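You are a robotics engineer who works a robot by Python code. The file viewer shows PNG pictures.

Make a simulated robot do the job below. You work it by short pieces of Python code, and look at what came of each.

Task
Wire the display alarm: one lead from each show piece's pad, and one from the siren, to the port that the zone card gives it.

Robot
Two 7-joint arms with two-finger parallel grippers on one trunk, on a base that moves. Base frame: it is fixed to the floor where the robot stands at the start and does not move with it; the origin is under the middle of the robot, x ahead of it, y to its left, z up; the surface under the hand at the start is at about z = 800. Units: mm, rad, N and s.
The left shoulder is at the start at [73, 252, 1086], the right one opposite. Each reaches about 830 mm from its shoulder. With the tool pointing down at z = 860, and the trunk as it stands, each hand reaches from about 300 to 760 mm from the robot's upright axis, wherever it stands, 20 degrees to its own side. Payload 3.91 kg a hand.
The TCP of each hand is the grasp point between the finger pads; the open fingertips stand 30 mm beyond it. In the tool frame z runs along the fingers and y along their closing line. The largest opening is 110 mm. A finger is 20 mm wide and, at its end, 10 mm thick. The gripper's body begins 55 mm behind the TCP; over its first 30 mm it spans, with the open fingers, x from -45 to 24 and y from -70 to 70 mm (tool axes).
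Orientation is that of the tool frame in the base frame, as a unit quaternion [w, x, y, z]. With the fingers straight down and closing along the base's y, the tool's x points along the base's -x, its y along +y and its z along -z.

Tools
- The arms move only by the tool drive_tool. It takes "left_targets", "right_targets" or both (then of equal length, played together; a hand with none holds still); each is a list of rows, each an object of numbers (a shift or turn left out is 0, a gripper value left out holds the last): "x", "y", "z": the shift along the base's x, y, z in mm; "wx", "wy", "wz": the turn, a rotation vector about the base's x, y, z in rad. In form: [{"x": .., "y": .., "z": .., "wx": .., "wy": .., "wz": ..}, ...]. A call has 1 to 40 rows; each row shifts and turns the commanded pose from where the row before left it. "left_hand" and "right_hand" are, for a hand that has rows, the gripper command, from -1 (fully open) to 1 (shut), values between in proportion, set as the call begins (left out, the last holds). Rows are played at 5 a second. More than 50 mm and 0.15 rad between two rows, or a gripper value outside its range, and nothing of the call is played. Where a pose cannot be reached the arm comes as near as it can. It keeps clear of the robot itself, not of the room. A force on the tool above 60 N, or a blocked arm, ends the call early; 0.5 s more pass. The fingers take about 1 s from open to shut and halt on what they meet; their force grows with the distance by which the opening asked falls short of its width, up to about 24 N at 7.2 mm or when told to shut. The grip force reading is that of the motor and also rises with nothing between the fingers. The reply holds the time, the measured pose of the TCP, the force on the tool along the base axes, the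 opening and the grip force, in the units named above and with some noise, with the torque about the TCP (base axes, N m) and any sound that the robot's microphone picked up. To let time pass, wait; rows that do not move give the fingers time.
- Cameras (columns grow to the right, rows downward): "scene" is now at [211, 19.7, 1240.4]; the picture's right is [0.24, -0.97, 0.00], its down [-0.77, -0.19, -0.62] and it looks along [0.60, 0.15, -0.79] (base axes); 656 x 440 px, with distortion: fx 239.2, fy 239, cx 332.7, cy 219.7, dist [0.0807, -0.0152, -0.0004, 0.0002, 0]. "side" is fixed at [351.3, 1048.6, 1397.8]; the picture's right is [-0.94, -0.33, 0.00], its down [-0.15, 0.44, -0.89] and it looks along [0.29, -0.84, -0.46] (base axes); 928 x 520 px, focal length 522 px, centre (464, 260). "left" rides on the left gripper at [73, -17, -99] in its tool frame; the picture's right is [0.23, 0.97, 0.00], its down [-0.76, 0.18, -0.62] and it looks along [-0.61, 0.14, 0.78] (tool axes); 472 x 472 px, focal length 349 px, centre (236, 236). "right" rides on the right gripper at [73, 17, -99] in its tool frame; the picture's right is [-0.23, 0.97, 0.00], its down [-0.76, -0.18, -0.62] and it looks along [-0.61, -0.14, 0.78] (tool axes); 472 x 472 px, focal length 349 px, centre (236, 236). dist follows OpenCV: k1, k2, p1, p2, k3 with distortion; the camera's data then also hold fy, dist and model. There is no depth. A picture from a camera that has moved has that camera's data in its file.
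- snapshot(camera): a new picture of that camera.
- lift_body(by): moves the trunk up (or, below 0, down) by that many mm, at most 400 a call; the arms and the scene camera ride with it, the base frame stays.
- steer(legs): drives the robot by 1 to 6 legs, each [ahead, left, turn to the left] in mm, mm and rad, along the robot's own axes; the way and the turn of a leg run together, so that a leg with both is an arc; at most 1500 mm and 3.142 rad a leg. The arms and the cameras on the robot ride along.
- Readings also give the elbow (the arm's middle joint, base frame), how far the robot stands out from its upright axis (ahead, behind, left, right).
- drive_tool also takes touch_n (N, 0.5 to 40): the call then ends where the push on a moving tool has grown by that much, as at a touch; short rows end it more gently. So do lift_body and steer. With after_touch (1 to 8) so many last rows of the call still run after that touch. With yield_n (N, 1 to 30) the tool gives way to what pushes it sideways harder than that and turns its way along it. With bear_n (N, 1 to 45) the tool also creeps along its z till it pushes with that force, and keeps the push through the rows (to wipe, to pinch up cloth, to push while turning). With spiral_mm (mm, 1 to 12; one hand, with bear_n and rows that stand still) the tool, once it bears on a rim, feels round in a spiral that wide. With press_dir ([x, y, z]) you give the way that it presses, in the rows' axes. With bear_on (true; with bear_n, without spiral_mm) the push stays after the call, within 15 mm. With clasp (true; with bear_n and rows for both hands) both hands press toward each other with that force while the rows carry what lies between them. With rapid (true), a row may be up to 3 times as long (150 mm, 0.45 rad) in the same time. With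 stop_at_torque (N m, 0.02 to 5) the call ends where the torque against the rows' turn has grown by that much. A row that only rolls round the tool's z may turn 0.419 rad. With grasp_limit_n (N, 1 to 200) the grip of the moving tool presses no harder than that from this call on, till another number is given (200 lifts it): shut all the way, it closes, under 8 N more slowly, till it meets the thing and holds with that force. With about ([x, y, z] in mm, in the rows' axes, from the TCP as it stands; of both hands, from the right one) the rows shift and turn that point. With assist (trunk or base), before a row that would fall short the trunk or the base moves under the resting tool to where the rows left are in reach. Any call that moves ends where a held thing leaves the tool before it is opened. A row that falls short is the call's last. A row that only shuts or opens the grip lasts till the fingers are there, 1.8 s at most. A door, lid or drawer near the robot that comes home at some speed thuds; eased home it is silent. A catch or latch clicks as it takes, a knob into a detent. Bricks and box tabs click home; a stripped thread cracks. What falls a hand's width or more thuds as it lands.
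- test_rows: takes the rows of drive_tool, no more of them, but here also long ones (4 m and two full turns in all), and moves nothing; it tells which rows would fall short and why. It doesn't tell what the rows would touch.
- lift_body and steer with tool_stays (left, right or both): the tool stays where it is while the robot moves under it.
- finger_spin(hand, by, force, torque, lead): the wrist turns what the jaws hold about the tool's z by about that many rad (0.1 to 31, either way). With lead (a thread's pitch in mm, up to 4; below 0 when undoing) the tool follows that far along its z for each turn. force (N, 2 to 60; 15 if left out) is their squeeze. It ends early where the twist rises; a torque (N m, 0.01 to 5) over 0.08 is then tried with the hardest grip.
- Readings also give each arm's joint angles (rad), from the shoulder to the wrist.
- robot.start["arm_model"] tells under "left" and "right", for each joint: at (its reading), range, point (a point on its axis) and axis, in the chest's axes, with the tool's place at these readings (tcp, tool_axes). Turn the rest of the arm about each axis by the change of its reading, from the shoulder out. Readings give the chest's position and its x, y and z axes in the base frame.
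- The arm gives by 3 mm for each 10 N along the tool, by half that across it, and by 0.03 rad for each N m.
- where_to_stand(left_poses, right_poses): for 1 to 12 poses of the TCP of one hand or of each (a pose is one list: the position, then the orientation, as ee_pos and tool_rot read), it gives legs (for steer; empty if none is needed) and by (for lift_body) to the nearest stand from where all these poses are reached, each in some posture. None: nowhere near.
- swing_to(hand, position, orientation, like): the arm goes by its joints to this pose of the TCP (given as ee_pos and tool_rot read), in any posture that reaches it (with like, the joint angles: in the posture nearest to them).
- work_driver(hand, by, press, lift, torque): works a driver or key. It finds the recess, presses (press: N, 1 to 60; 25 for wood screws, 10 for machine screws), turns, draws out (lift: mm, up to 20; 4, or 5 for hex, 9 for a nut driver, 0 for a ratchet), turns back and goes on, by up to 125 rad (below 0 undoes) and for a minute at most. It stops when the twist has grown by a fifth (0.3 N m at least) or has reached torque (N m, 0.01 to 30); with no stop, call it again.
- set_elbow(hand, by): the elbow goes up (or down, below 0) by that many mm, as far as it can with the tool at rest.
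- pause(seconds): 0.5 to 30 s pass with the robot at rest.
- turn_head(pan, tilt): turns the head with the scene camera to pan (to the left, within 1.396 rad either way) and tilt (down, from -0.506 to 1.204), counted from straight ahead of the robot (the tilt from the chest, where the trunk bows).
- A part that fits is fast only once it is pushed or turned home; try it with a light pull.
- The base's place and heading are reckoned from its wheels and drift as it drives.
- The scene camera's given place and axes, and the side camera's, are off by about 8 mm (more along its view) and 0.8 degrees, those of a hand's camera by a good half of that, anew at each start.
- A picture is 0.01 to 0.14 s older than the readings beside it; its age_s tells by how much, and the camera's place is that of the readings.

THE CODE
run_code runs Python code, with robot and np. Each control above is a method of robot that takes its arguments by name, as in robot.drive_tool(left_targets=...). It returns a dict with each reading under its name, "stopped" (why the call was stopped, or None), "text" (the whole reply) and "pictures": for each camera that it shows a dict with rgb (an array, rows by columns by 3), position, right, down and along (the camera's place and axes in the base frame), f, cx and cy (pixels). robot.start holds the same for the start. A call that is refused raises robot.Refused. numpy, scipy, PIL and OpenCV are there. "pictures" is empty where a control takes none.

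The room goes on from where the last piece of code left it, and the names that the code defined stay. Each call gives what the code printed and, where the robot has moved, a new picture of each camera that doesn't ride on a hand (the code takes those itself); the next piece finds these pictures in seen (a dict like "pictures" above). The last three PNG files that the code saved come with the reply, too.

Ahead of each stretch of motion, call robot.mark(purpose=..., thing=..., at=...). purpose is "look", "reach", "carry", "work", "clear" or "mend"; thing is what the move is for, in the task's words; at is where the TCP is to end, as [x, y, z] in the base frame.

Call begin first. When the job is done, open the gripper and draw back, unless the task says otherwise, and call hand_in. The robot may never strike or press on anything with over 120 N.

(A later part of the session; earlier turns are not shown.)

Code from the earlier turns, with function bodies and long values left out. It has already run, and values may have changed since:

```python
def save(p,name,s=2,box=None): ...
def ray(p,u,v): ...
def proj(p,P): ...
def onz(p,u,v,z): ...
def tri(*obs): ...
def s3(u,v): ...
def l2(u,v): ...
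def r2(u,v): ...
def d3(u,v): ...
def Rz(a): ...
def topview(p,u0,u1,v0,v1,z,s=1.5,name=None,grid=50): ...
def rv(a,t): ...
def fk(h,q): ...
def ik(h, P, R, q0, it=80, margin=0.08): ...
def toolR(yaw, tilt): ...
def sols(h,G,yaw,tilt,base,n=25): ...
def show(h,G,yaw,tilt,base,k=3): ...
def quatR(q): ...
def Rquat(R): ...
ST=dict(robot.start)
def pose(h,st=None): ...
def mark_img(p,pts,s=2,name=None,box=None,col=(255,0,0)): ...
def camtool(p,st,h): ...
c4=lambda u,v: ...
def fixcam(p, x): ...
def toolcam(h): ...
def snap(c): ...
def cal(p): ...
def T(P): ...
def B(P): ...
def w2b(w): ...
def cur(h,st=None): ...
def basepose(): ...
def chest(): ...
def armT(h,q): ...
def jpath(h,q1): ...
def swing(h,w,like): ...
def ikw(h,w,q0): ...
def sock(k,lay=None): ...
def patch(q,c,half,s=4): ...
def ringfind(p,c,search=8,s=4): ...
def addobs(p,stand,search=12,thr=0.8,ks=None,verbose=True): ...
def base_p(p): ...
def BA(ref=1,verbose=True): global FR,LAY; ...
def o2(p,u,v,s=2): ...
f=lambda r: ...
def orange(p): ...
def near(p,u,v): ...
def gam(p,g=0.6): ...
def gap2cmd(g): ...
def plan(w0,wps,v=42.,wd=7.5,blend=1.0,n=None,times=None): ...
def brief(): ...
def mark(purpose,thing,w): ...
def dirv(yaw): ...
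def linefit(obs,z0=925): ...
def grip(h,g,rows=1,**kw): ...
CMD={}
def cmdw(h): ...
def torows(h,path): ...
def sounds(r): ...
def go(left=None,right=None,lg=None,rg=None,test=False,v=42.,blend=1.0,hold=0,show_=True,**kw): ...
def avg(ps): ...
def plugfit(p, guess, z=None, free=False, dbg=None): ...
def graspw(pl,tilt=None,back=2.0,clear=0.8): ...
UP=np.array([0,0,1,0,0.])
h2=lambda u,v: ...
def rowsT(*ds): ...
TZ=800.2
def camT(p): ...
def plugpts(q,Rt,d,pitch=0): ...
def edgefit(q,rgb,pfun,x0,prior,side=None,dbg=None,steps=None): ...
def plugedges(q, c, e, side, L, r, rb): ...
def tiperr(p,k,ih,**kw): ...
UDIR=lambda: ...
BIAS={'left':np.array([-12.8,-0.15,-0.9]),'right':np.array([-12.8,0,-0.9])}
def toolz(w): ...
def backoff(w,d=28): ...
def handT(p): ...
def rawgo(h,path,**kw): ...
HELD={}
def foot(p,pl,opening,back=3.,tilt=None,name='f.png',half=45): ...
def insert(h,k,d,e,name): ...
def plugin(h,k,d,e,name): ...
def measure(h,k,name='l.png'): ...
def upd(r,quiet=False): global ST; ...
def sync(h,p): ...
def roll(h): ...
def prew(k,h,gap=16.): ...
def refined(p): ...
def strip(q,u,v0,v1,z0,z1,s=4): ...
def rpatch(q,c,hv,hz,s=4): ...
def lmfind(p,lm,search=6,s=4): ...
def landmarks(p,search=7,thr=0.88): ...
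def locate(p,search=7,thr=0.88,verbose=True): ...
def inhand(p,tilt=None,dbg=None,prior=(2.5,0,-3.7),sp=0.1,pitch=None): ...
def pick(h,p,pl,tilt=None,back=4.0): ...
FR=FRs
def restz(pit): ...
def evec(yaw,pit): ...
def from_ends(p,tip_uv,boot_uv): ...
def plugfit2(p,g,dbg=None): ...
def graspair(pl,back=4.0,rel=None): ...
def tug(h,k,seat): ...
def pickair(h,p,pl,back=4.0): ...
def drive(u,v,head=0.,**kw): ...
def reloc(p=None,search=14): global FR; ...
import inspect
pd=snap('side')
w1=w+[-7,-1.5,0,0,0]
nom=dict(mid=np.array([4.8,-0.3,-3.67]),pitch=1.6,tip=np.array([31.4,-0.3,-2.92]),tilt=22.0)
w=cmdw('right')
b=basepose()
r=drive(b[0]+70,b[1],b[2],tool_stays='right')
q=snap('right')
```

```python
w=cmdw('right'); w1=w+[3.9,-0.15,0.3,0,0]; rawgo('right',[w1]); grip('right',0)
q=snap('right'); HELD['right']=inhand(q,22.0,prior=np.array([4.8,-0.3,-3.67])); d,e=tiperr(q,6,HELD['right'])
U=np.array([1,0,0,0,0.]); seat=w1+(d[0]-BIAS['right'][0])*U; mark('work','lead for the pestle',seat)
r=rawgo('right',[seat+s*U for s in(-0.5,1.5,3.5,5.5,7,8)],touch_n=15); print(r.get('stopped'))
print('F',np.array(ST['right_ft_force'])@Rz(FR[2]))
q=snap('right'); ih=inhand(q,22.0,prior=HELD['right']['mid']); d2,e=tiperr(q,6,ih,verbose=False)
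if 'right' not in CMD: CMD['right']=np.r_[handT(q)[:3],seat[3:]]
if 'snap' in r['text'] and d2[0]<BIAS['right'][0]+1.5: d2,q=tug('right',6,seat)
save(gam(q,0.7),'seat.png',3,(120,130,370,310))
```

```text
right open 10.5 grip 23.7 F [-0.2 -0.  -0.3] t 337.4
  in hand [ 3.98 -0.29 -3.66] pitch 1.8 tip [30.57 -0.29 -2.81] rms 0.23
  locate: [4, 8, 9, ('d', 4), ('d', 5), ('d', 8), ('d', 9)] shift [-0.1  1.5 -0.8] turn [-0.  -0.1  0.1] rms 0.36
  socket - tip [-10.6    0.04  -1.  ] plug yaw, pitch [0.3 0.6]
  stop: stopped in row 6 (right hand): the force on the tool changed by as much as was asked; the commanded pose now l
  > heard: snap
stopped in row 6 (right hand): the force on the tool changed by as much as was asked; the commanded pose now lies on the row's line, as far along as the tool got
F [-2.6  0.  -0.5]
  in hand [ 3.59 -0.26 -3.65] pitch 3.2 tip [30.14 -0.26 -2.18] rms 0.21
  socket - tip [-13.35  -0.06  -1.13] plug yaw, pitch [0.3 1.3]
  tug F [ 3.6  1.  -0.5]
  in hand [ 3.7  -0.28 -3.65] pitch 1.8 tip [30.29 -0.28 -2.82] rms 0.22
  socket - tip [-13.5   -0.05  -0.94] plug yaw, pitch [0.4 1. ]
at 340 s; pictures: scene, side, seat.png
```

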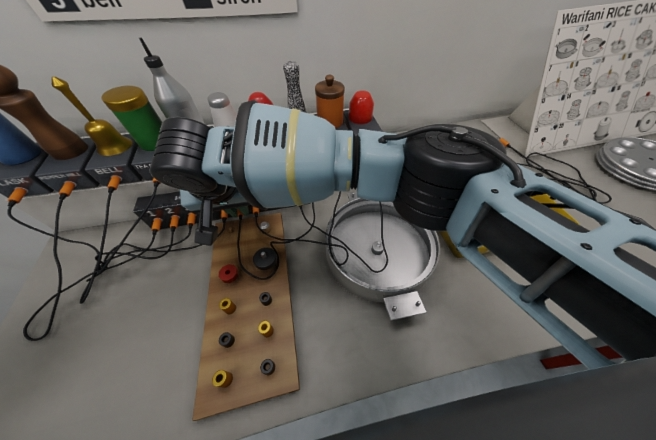

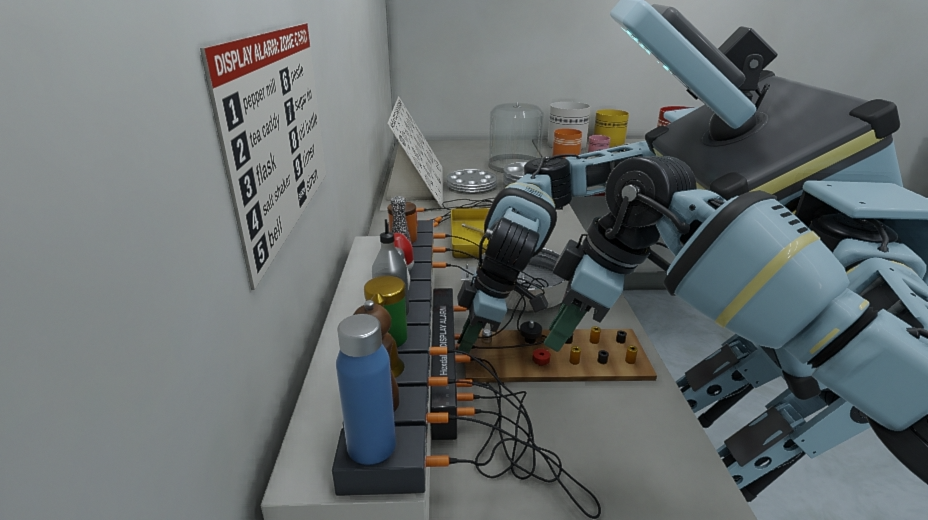

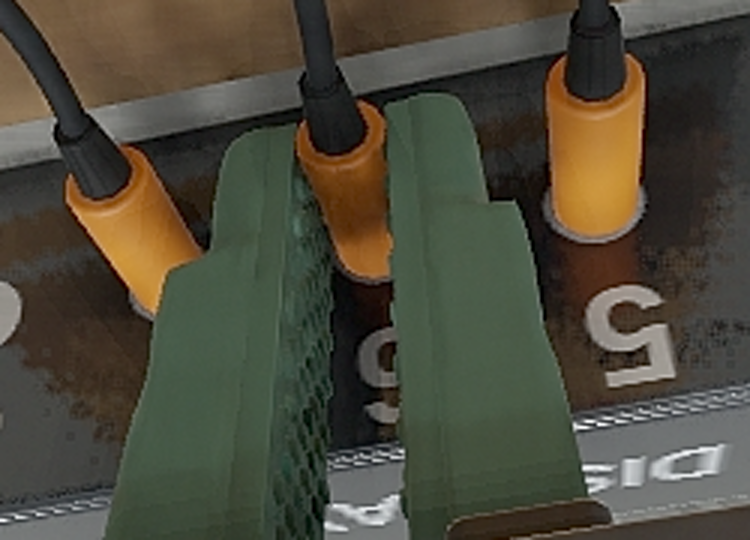

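```python
ps=snap('scene'); cs=cal(ps); b=basepose(); bo=np.array([98.8,-201.7,-0.9])
def old(u,v,z=TZ+6):
    X=T(onz(cs,u,v,z)); r_=Rz(-np.radians(b[2]))@(X-[b[0],b[1],0]); return Rz(np.radians(bo[2]))@r_+[bo[0],bo[1],0]
def px(x,y): return (330+x/4-0.5,60+y/4-0.5)
PLG={}
for nm,bt,tp in (('a1',(750,660),(772,740)),('a2',(895,750),(995,823)),('p1',(335,462),(265,450)),('p2',(345,442),(282,420)),('p3',(400,467),(335,455)),('d2',(458,402),(418,365))):
    a_,t_=old(*px(*bt)),old(*px(*tp)); m=a_+(t_-a_)*0.42; PLG[nm]=np.r_[m[:2],np.degrees(np.arctan2(*(t_-a_)[1::-1]))]; print(nm,PLG[nm],np.linalg.norm(t_-a_).round())
for base in ((84,-2),(90,-100),(90,-200),(90,-300)):
    for nm in ('a1','a2'):
        g=PLG[nm]; show('right',[g[0],g[1],810],g[2],22,base,k=3)
```

```text
a1 [ 518.3 -662.   153.4] 51.0
a2 [ 457.  -705.2 -163.5] 44.0
p1 [ 741.2 -512.2   61.2] 44.0
p2 [ 761.1 -529.6   45.7] 43.0
p3 [ 726.6 -551.4   59.7] 40.0
d2 [ 785.2 -628.1    9.4] 44.0
Traceback (most recent call last):
  File "code113", line 10, in <module>
    g=PLG[nm]; show('right',[g[0],g[1],810],g[2],22,base,k=3)
               ~~~~^^^^^^^^^^^^^^^^^^^^^^^^^^^^^^^^^^^^^^^^^^
  File "code6", line 48, in show
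    s=sols(h,G,yaw,tilt,base); print(h,G,yaw,tilt,base,len(s))
  File "code6", line 40, in sols
    R=toolR(yaw-base[2],tilt); P=Rz(-np.radians(base[2]))@(np.array(G,float)-[base[0],base[1],0])-24*R[:,2]
                ~~~~^^^
IndexError: tuple index out of range
at 340 s; pictures: none, as the robot has not moved
```

```python
for base in ((84,-2,-1),(90,-100,-1),(90,-200,-1),(90,-300,-1)):
    for nm in ('a1','a2'):
        g=PLG[nm]; show('right',[round(g[0]),round(g[1]),810],round(g[2]),22,base,k=3)
```

```text
right [518, -662, 810] 153 22 (84, -2, -1) 12
     [ 2.11  0.5   2.    0.64 -2.15 -1.63  2.53] [ 353. -435. 1074.] 0.37
     [ 2.09  0.49  1.95  0.64 -2.09 -1.65  2.52] [ 354. -433. 1070.] 0.35
     [ 2.05  0.48  1.85  0.64  1.16  1.69 -0.64] [ 355. -430. 1062.] 0.32
right [457, -705, 810] -164 22 (84, -2, -1) 16
     [ 2.21  0.35  1.98  1.09  0.86  1.22 -1.53] [ 376. -392. 1103.] 0.59
     [-0.45  2.    0.28  1.09 -1.19  1.38 -0.58] [ 212. -551. 1142.] 0.56
     [-0.43  2.03  0.21  1.1  -1.13  1.35 -0.59] [ 217. -547. 1148.] 0.53
right [518, -662, 810] 153 22 (90, -100, -1) 18
     [ 2.13  0.09  1.85  1.23  1.17  1.57 -0.81] [ 402. -310. 1084.] 0.44
     [-0.48  2.15  0.3   1.23 -0.82  1.36  0.26] [ 249. -526. 1161.] 0.42
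     [ 2.39  0.22  2.25  1.23  0.72  1.32 -0.63] [ 385. -349. 1156.] 0.31
right [457, -705, 810] -164 22 (90, -100, -1) 18
     [ 1.99 -0.03  1.66  1.52  1.31  1.39 -1.75] [ 404. -272. 1042.] 0.37
     [ 1.84 -0.03  1.49  1.52  1.47  1.55 -1.78] [ 396. -272. 1000.] 0.37
     [ 1.91 -0.03  1.57  1.52 -1.75 -1.48  1.38] [ 400. -271. 1019.] 0.37
right [518, -662, 810] 153 22 (90, -200, -1) 18
     [-0.59  2.03  0.71  1.54  2.05 -1.42 -2.47] [ 231. -542. 1135.] 0.53
     [ 2.1   1.22 -1.8   1.54 -1.3   1.62  0.75] [ 214. -555. 1078.] 0.39
     [-0.38  2.25  0.24  1.54 -0.78  1.2   0.5 ] [ 262. -506. 1194.] 0.31
right [457, -705, 810] -164 22 (90, -200, -1) 13
     [-0.18  2.21  0.06  1.79 -1.13  1.17  0.01] [ 228. -517. 1217.] 0.35
     [ 2.47 -0.14  2.23  1.79 -2.34 -0.92  1.7 ] [ 391. -230. 1186.] 0.27
     [-0.91  1.78  1.2   1.79 -1.55  1.7   0.13] [ 170. -572. 1086.] 0.24
right [518, -662, 810] 153 22 (90, -300, -1) 15
     [ 2.05  1.12 -1.73  1.73  1.85 -1.56 -2.11] [ 244. -539. 1071.] 0.44
     [ 1.94  1.13 -1.59  1.73 -1.33  1.61  1.05] [ 241. -540. 1057.] 0.4
     [-0.4   2.37  0.34  1.73  2.38 -1.08 -2.4 ] [ 288. -477. 1208.] 0.2
right [457, -705, 810] -164 22 (90, -300, -1) 15
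     [ 2.44  1.18 -2.21  1.97 -1.42  1.56  0.43] [ 221. -550. 1116.] 0.35
     [ 2.31  1.21 -2.06  1.97  1.69 -1.62 -2.71] [ 216. -554. 1101.] 0.3
     [-0.3   2.27  0.29  1.97 -1.16  1.18  0.31] [ 256. -501. 1213.] 0.29
at 340 s; pictures: none, as the robot has not moved
```

```python
w=cmdw('right')
W=[backoff(w,50),[610,60,980,8,22],[545,-190,1000,65,22],[525,-465,930,150,15]]
r=go(right=W,test=True)
if 'every row' in r['text']:
    mark('clear','lead for the pestle',W[0]); grip('right',19)
    mark('reach','lead for the salt shaker',[518,-662,810,153,22])
    go(right=W,blend=1.0)
    drive(90,-200); reloc(); brief()
    q=snap('right'); save(gam(q,0.7),'r.png',2)
    ps=avg([snap('scene') for _ in range(4)]); save(gam(ps,0.8),'s.png',2)
```

```text
25 rows: every row is in reach
  right open 19.3 grip 0.1 F [-0.2  0.6 -0.1] t 340.4
  left [ 564.3  322.5 1018.5  -20.7   21.9] open 22.5 F [-0.4  0.5  1. ] q [ 2.14  1.29 -1.16  2.13  1.63 -1.61  0.51] elb [ 291.  559. 1099.]
  right [ 525.7 -467.1  932.2  149.9   15.2] open 19.3 F [ 0.5  0.1 -0.5] q [ 1.81  1.23 -1.02  1.62  1.71 -2.01 -2.21] elb [ 279. -565. 1061.]
base [  95.3 -198.9   -0. ] t 348.2
reloc 6 [-0.3  1.1 -1.5 -0.3] rms 0.04 base [  95.5 -199.9    0.1]
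  left [ 564.7  138.4 1019.6  -19.5   22.2] open 22.5 F [ 0.3  0.2 -0.6] q [ 2.14  1.29 -1.16  2.13  1.63 -1.61  0.51] elb [ 291.  369. 1102.]
  right [ 542.7 -653.4  933.1  151.2   15.1] open 19.3 F [-0.5  0.5 -0.4] q [ 1.81  1.23 -1.02  1.62  1.71 -2.01 -2.21] elb [ 304. -756. 1060.]
at 348 s; pictures: scene, side, r.png, s.png
```

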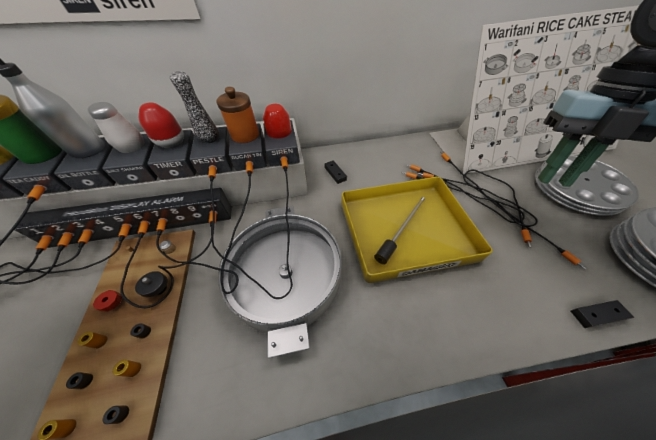

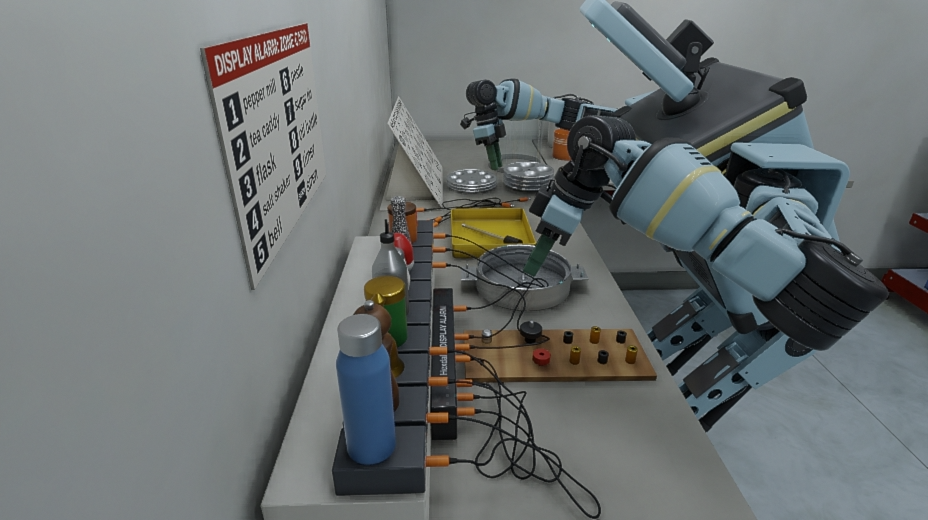

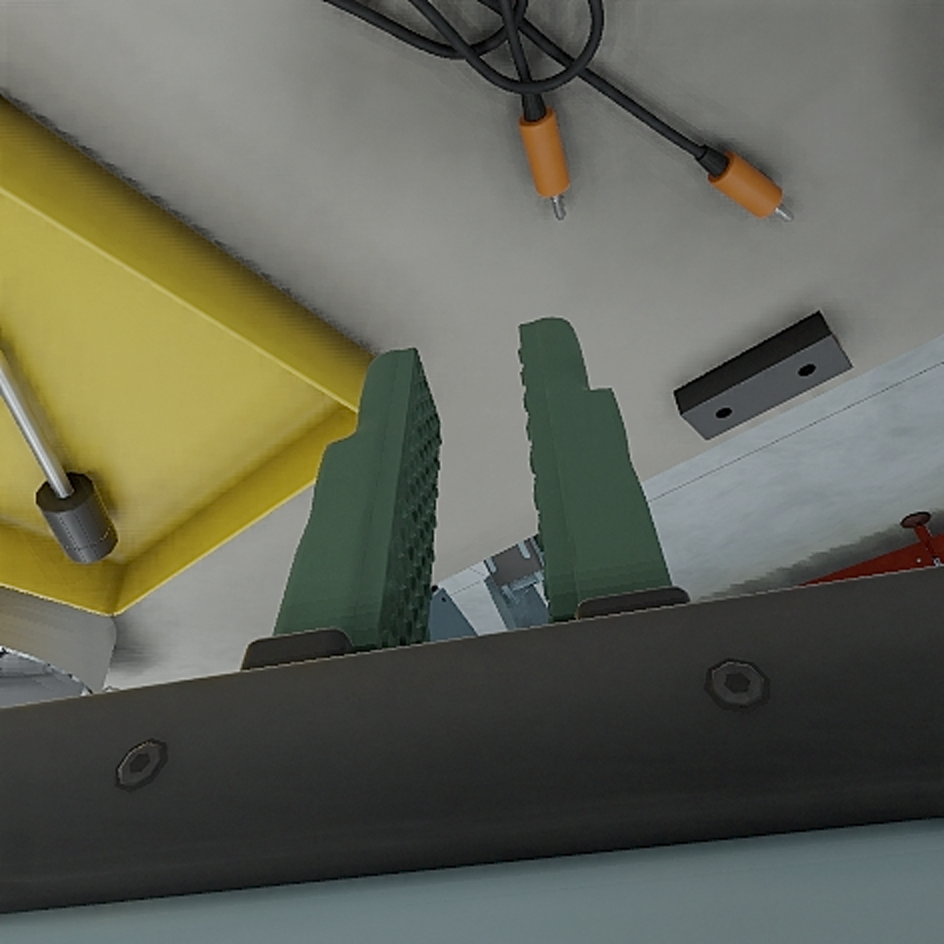

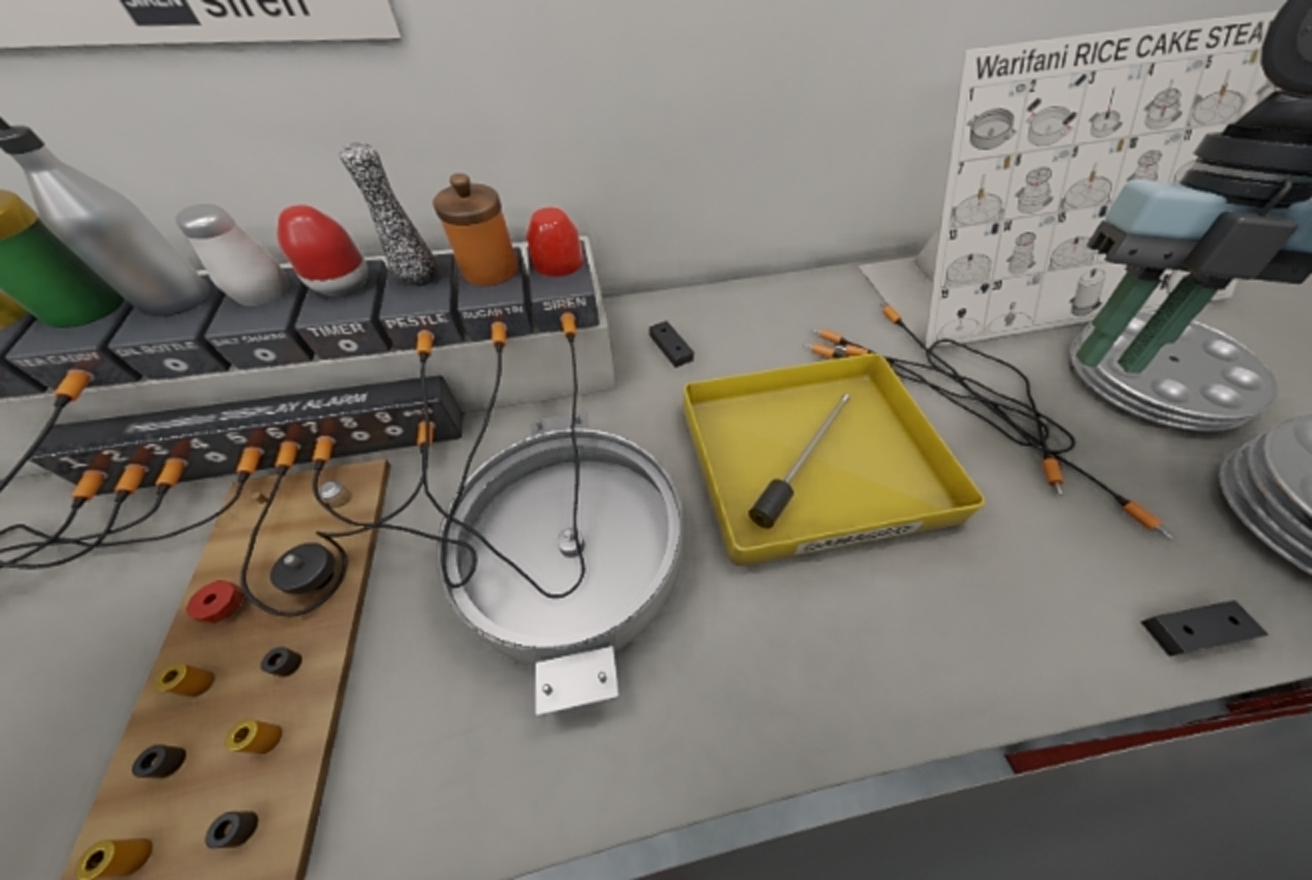

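```python
ps=avg([snap('scene') for _ in range(12)]); topview(cal(ps),430,830,-760,-470,TZ+4,3,'t.png')
q=avg([snap('right') for _ in range(4)]); save(gam(q,0.55),'r.png',6,(150,0,330,125))
pd=avg([snap('side') for _ in range(8)]); save(gam(pd,0.7),'d.png',9,(410,185,540,230))
```

```text
Traceback (most recent call last):
  File "code116", line 1, in <module>
    ps=avg([snap('scene') for _ in range(12)]); topview(cal(ps),430,830,-760,-470,TZ+4,3,'t.png')
                                                ~~~~~~~^^^^^^^^^^^^^^^^^^^^^^^^^^^^^^^^^^^^^^^^^^
  File "code4", line 17, in topview
    I=Image.fromarray(im); d=ImageDraw.Draw(I,'RGBA')
TypeError: Cannot handle this data type: (1, 1, 3), <f4
at 348 s; pictures: none, as the robot has not moved
```

```python
def u8(p): p=dict(p); p['rgb']=np.clip(p['rgb']+0.5,0,255).astype(np.uint8); return p
topview(cal(u8(ps)),430,830,-760,-470,TZ+4,3,'t.png')
q=avg([snap('right') for _ in range(4)]); save(gam(q,0.55),'r.png',6,(150,0,330,125))
pd=avg([snap('side') for _ in range(8)]); save(gam(pd,0.7),'d.png',9,(410,185,540,230))
```

```text
at 348 s; pictures: t.png, r.png, d.png
```

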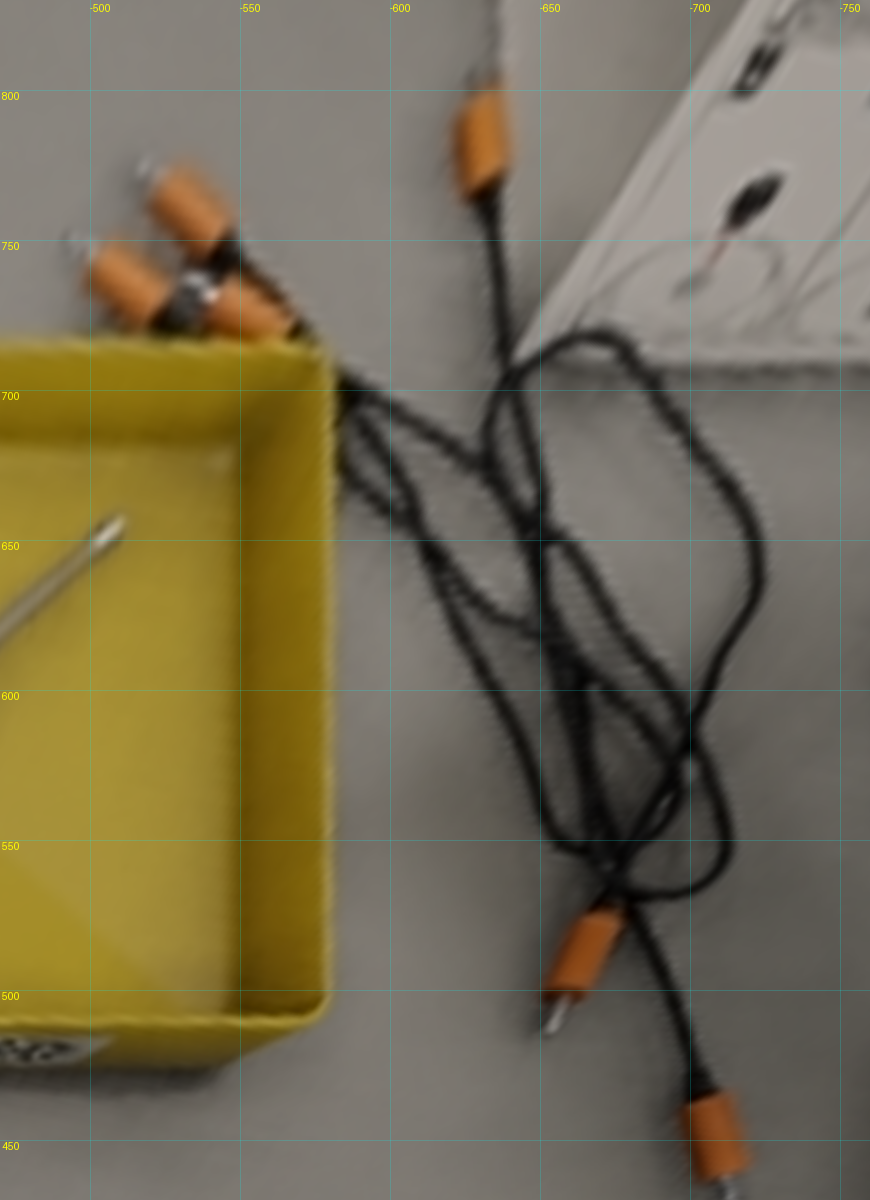

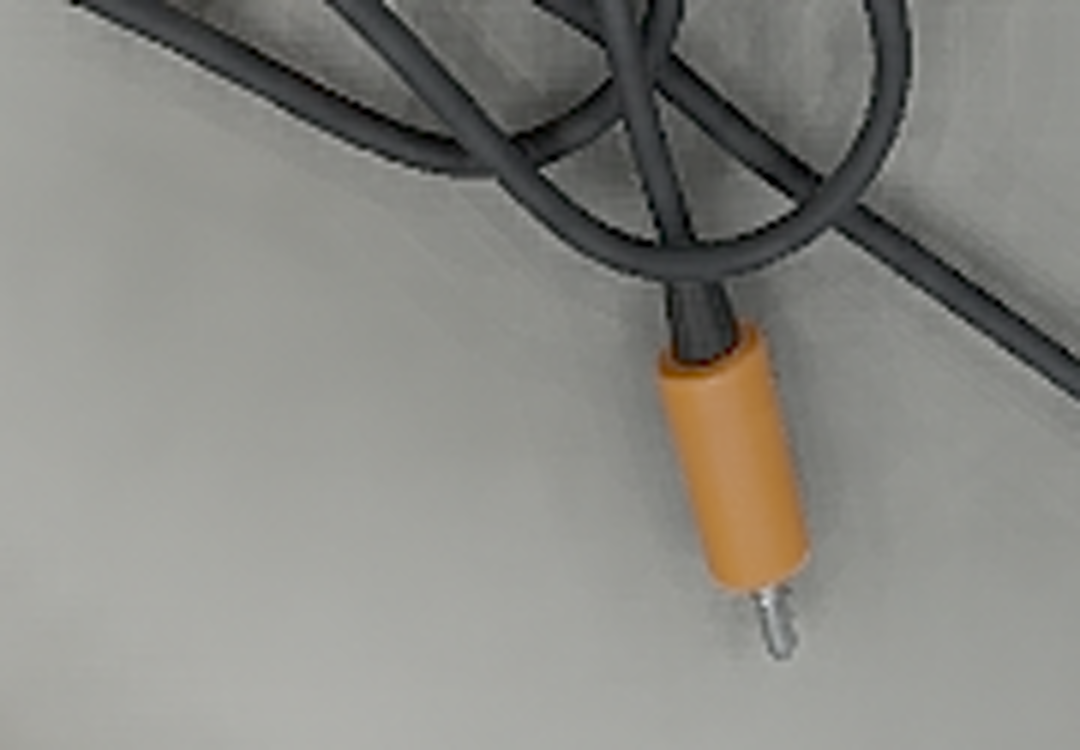

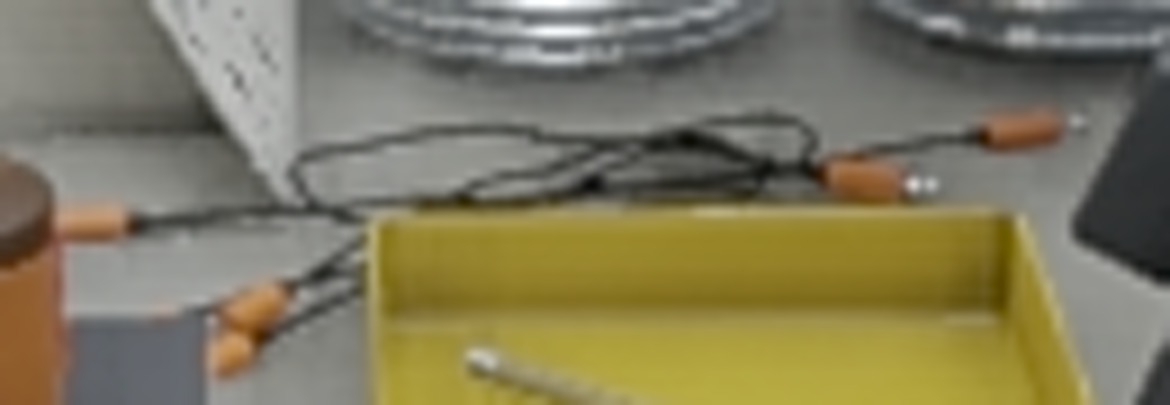

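```python
W=[[650,-625,925,142,10]]
r=go(right=W,test=True)
if 'every row' in r['text']:
    mark('reach','lead for the salt shaker',[745,-515,810,60,22])
    go(right=W)
    q=avg([snap('right') for _ in range(6)]); save(gam(q,0.55),'r.png',4,(120,0,420,230))
    topview(cal(u8(gam(q,0.6))),520,700,-730,-590,TZ+6,6,'t.png')
```

```text
5 rows: every row is in reach
  left [ 565.9  136.2 1019.4  -19.5   22.2] open 22.5 F [ 0.2 -0.7  0.1] q [ 2.14  1.29 -1.16  2.13  1.63 -1.61  0.51] elb [ 286.  364. 1099.]
  right [ 653.  -626.5  924.7  142.2   10.1] open 19.3 F [ 0.  -0.8  0. ] q [ 1.99  0.95 -1.21  1.26  1.57 -1.9  -2.16] elb [ 386. -705. 1070.]
at 350 s; pictures: scene, side, r.png, t.png
```

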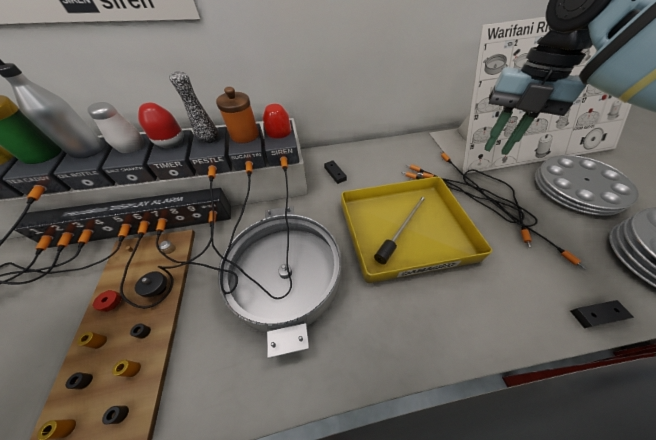

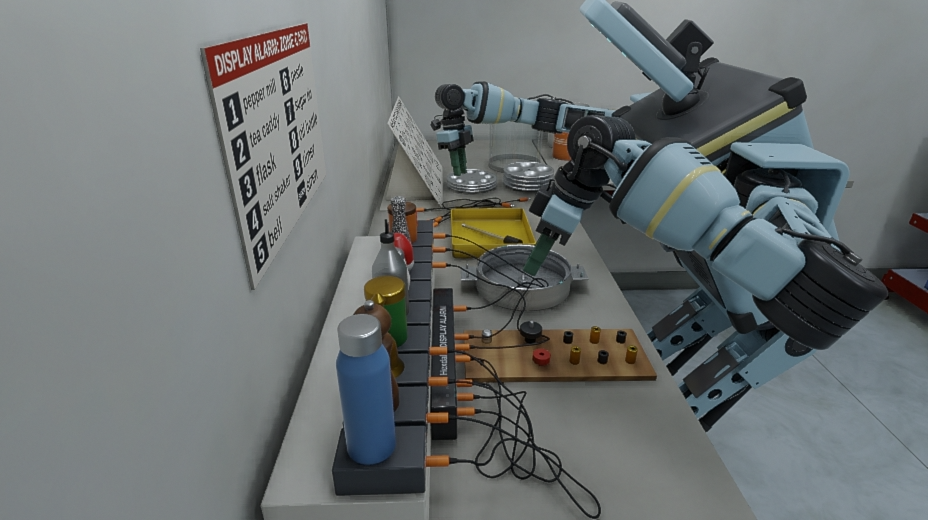

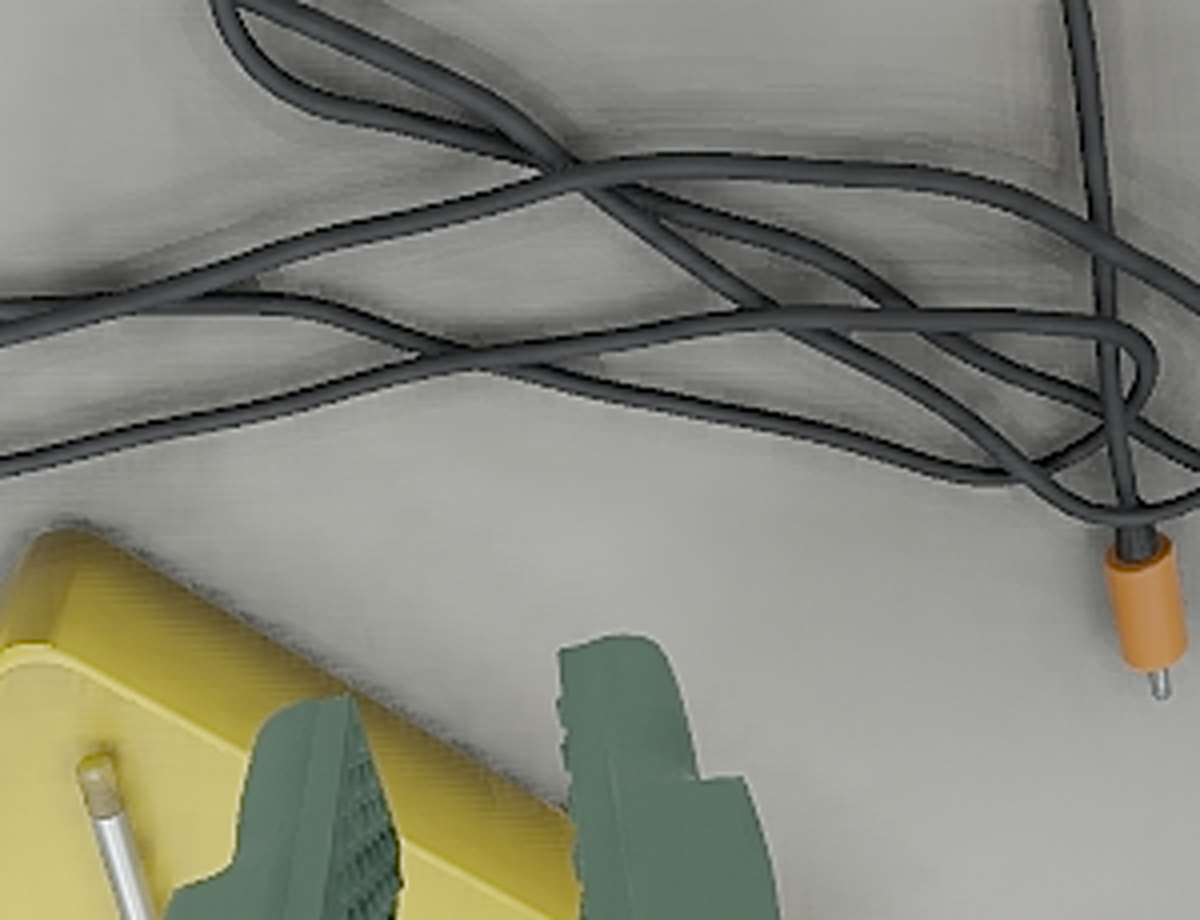

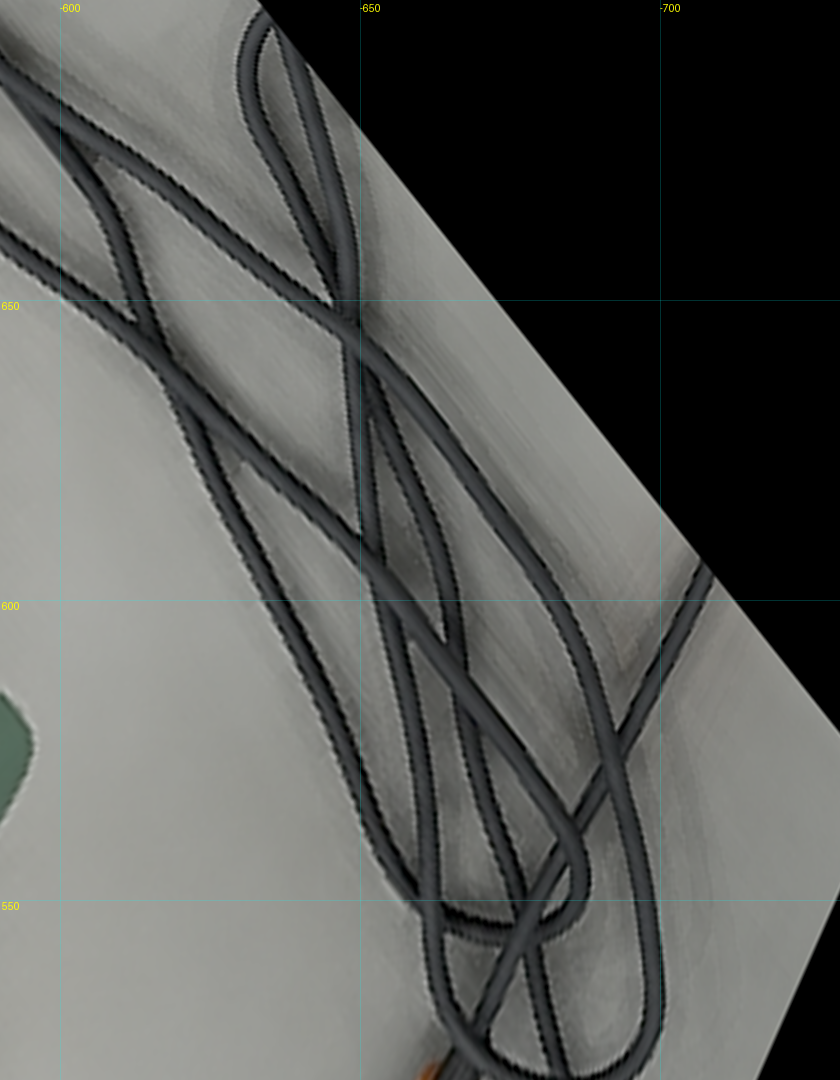

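```python
g=np.array([738,-511,60.]); G=graspw(g,clear=0,back=4)
W=[[705,-555,905,90,18],G+40*UP]
r=go(right=W,test=True)
if 'every row' in r['text']:
    mark('reach','lead for the salt shaker',G)
    go(right=W,rg=17)
    q=snap('right'); save(gam(q,0.7),'r.png',2)
    pl=plugfit2(q,np.r_[g,0],'p.png'); print(pl); foot(q,pl,17,4)
```

```text
14 rows: every row is in reach
  left [ 565.9  136.2 1019.3  -19.5   22.2] open 22.5 F [-0.4 -0.4 -0.2] q [ 2.15  1.29 -1.15  2.13  1.63 -1.61  0.51] elb [ 291.  365. 1099.]
  right [ 734.3 -514.5  850.6   59.7   22. ] open 17.4 F [ 0.5 -0.3  0.2] q [ 1.8   0.84 -1.16  1.32  1.55 -1.37 -0.64] elb [ 404. -679. 1020.]
  plug [ 732.5  -510.     50.5     5.88   24.39] rms 0.56
  edge fit [ 731.92 -510.61   49.82    0.8 ] 0.21
[ 731.9 -510.6   49.8    0.8]
at 353 s; pictures: scene, side, r.png, p.png, f.png
```

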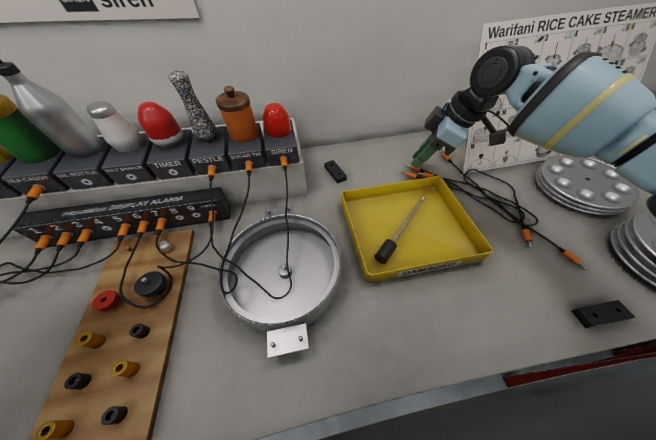

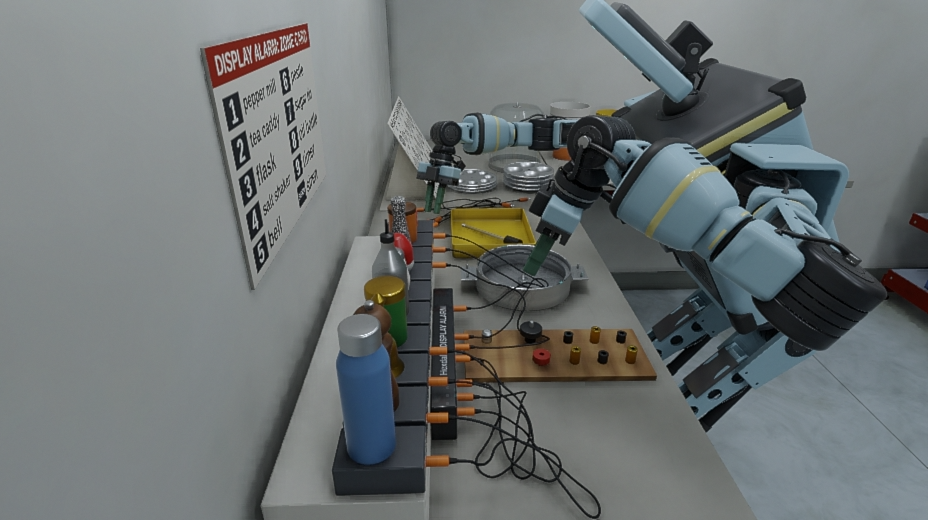

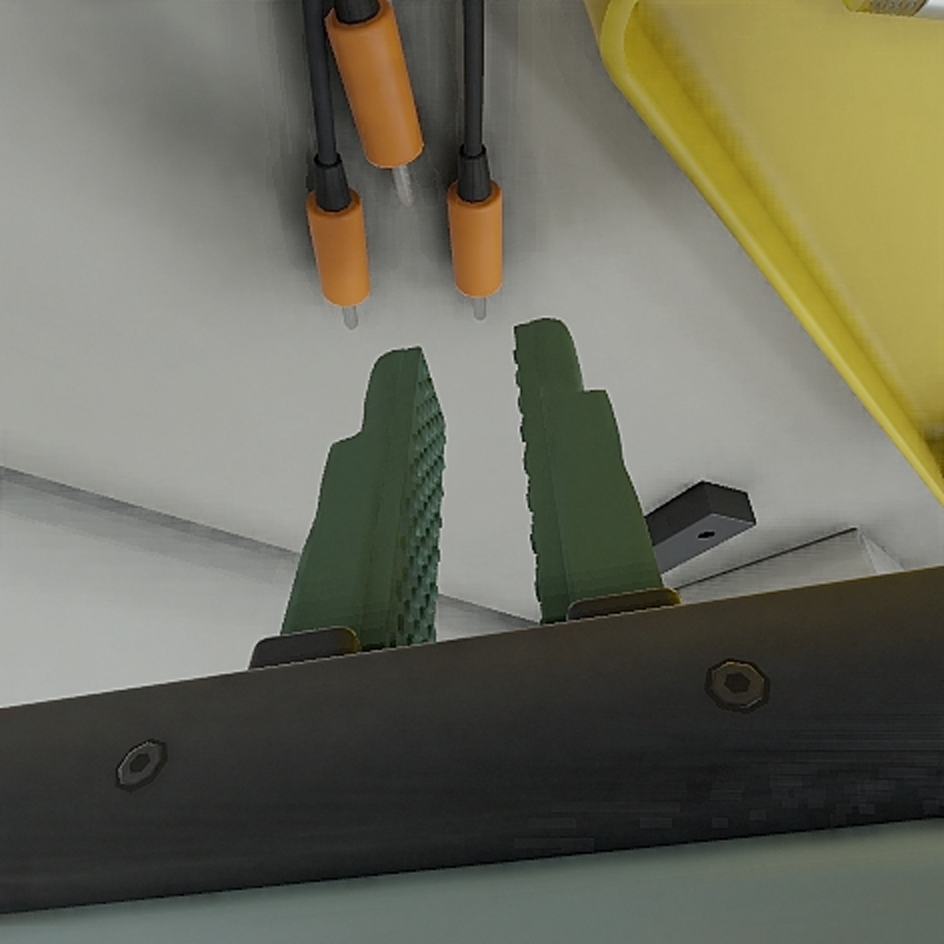

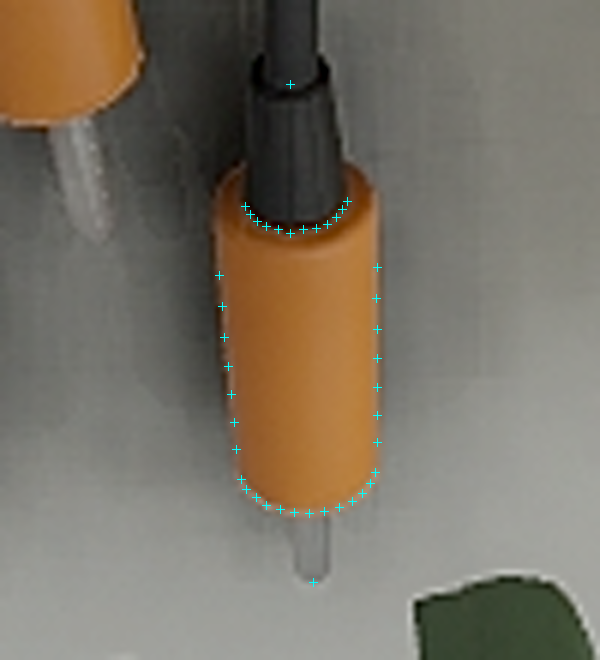

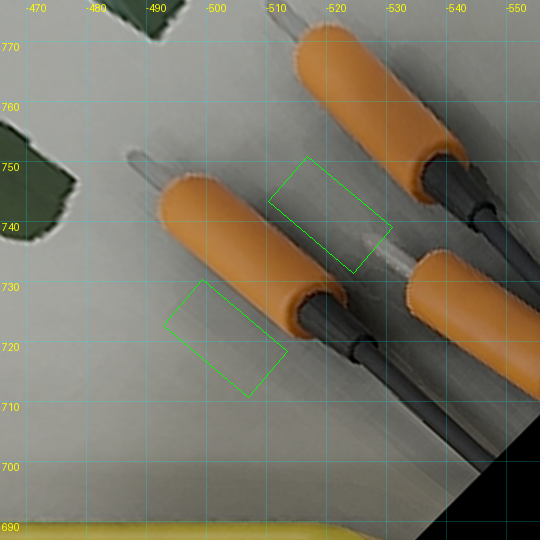

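```python
src=inspect.getsource(pick)
src=src.replace("def pick(h,p,pl,tilt=None,back=4.0):","def pick(h,p,pl,tilt=None,back=4.0,slide=0.):")
src=src.replace("go(**{h:[G+max(14,(w0[2]-G[2])*0.6)*UP,G+7*UP]},v=22,blend=0.5,show_=False)","S_=slide*dirv(G[3]); go(**{h:[G+S_+max(14,(w0[2]-G[2])*0.6)*UP,G+S_+7*UP]},v=22,blend=0.5,show_=False)")
src=src.replace("[G+z*UP for z in(4,1.8,0,-1.5,-3,-4.5)]","[G+z*UP+k_*S_ for z,k_ in zip((4,1.8,0.8,-1,-2.8,-4.5) if slide else (4,1.8,0,-1.5,-3,-4.5),(1,0.8,0,0,0,0))]")
PICKSRC=src; exec(src)
print(dirv(50))
q2=pick('right',q,pl,back=4.0,slide=5.)
brief()
if q2 is not None: save(gam(q2,0.7),'r.png',2)
```

```text
[0.6 0.8 0.  0.  0. ]
  stop: stopped in row 6 (right hand): the force on the tool changed by as much as was asked; the commanded pose now l
  touch at [ 730.6 -514.9  809.    50.1   22. ] planned [ 730.4 -515.2  809.5   49.8   22. ]
  right open 10.9 grip 24.0 F [-0.6 -0.3 -0.3] t 356.3
  in hand [ 4.05 -0.22 -3.69] pitch 0.5 tip [30.65 -0.22 -3.46] rms 0.2
  left [ 565.9  136.2 1019.3  -19.5   22.2] open 22.5 F [-0.1  0.5 -0.1] q [ 2.15  1.29 -1.15  2.13  1.63 -1.61  0.51] elb [ 285.  367. 1101.]
  right [ 730.7 -514.8  809.1   50.1   22. ] open 10.9 F [-0.6 -0.3 -0.3] q [ 1.71  0.87 -1.17  1.39  1.47 -1.26 -0.44] elb [ 391. -690.  999.]
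at 356 s; pictures: scene, side, ih.png, r.png
```

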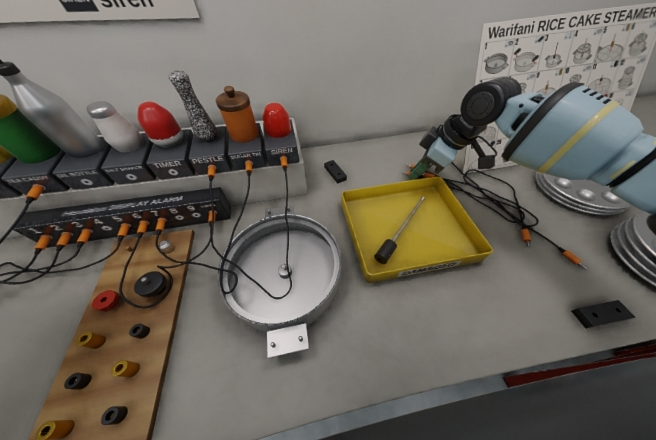

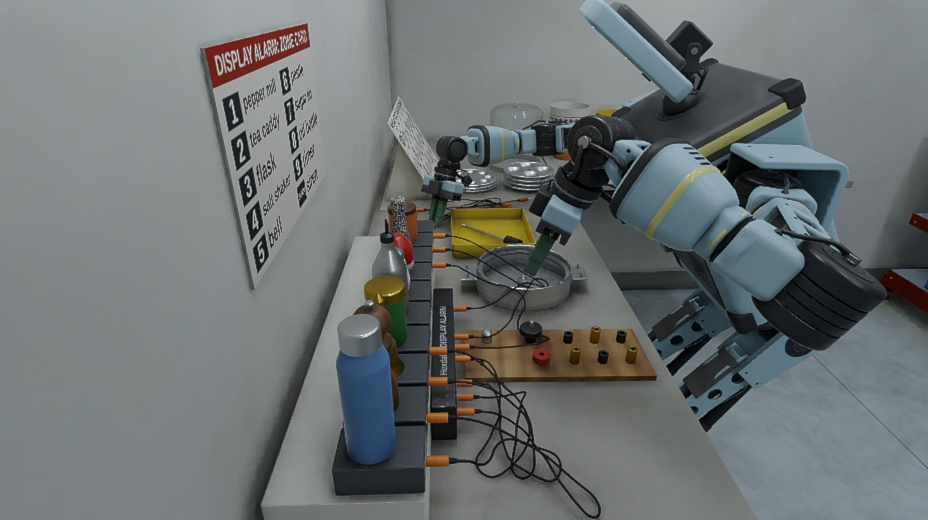

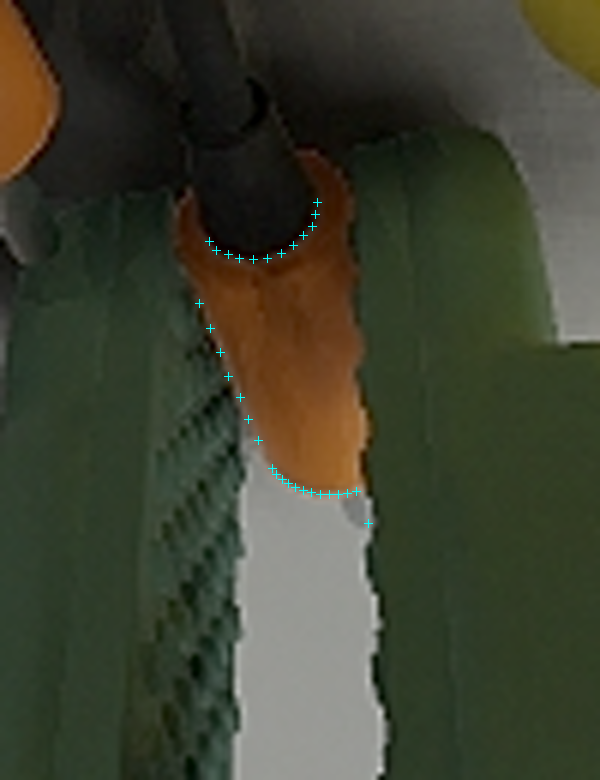

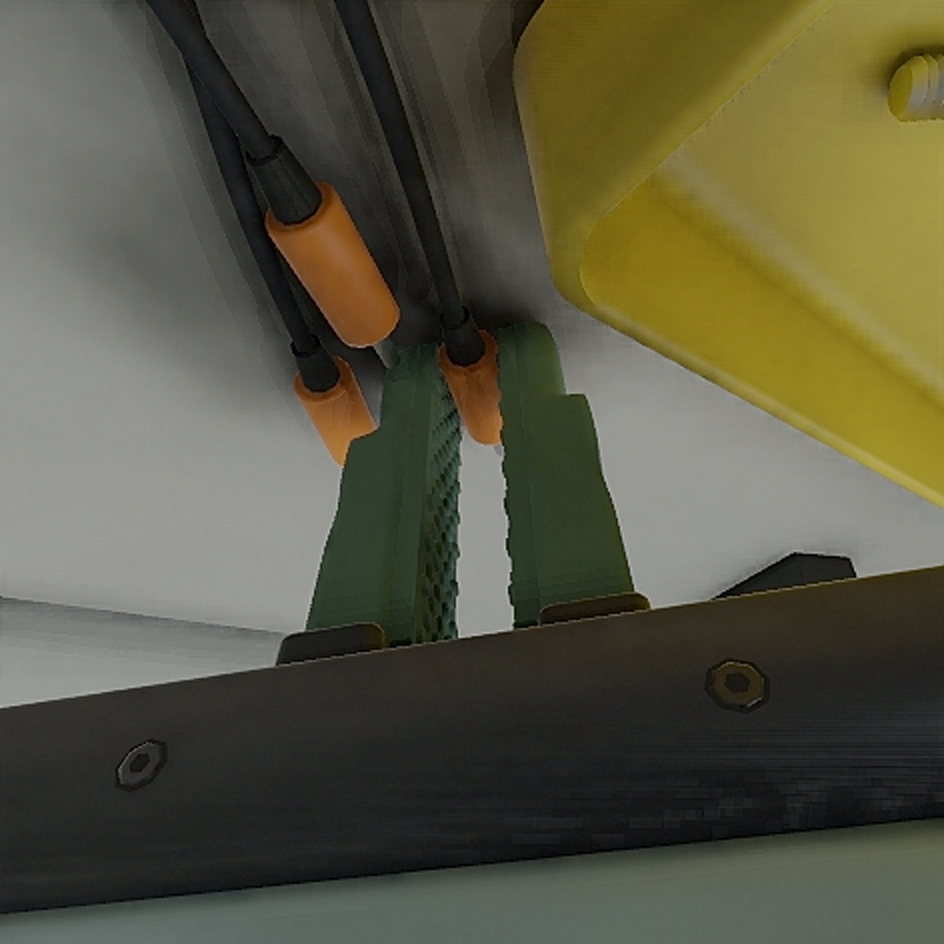

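```python
w=cmdw('right')
W=[w+[0,0,45,0,0],[690,-550,960,46,30],[600,-630,1070,42,42],[545,-690,1170,40,52],[530,-700,1260,40,57]]
r=go(right=W,v=28,blend=1.5,test=True)
if 'every row' in r['text']:
    mark('carry','lead for the salt shaker',W[-1])
    go(right=W,v=28,blend=1.5,hold=1)
    ps=snap('scene'); save(gam(ps,0.8),'s.png',4,(350,60,640,320))
    pd=snap('side'); save(gam(pd,0.8),'d.png',4,(370,0,600,280))
```

```text
23 rows: every row is in reach
  left [ 565.7  136.2 1019.2  -19.5   22.2] open 22.5 F [-1.5 -0.2 -0.6] q [ 2.14  1.29 -1.16  2.13  1.62 -1.61  0.51] elb [ 286.  365. 1100.]
  right [ 527.9 -698.8 1259.3   40.4   57. ] open 10.9 F [-0.4 -0.1 -0.8] q [ 2.14  1.41 -0.53  1.46  2.01 -1.75 -0.36] elb [ 238. -777. 1113.]
at 361 s; pictures: scene, side, s.png, d.png
```

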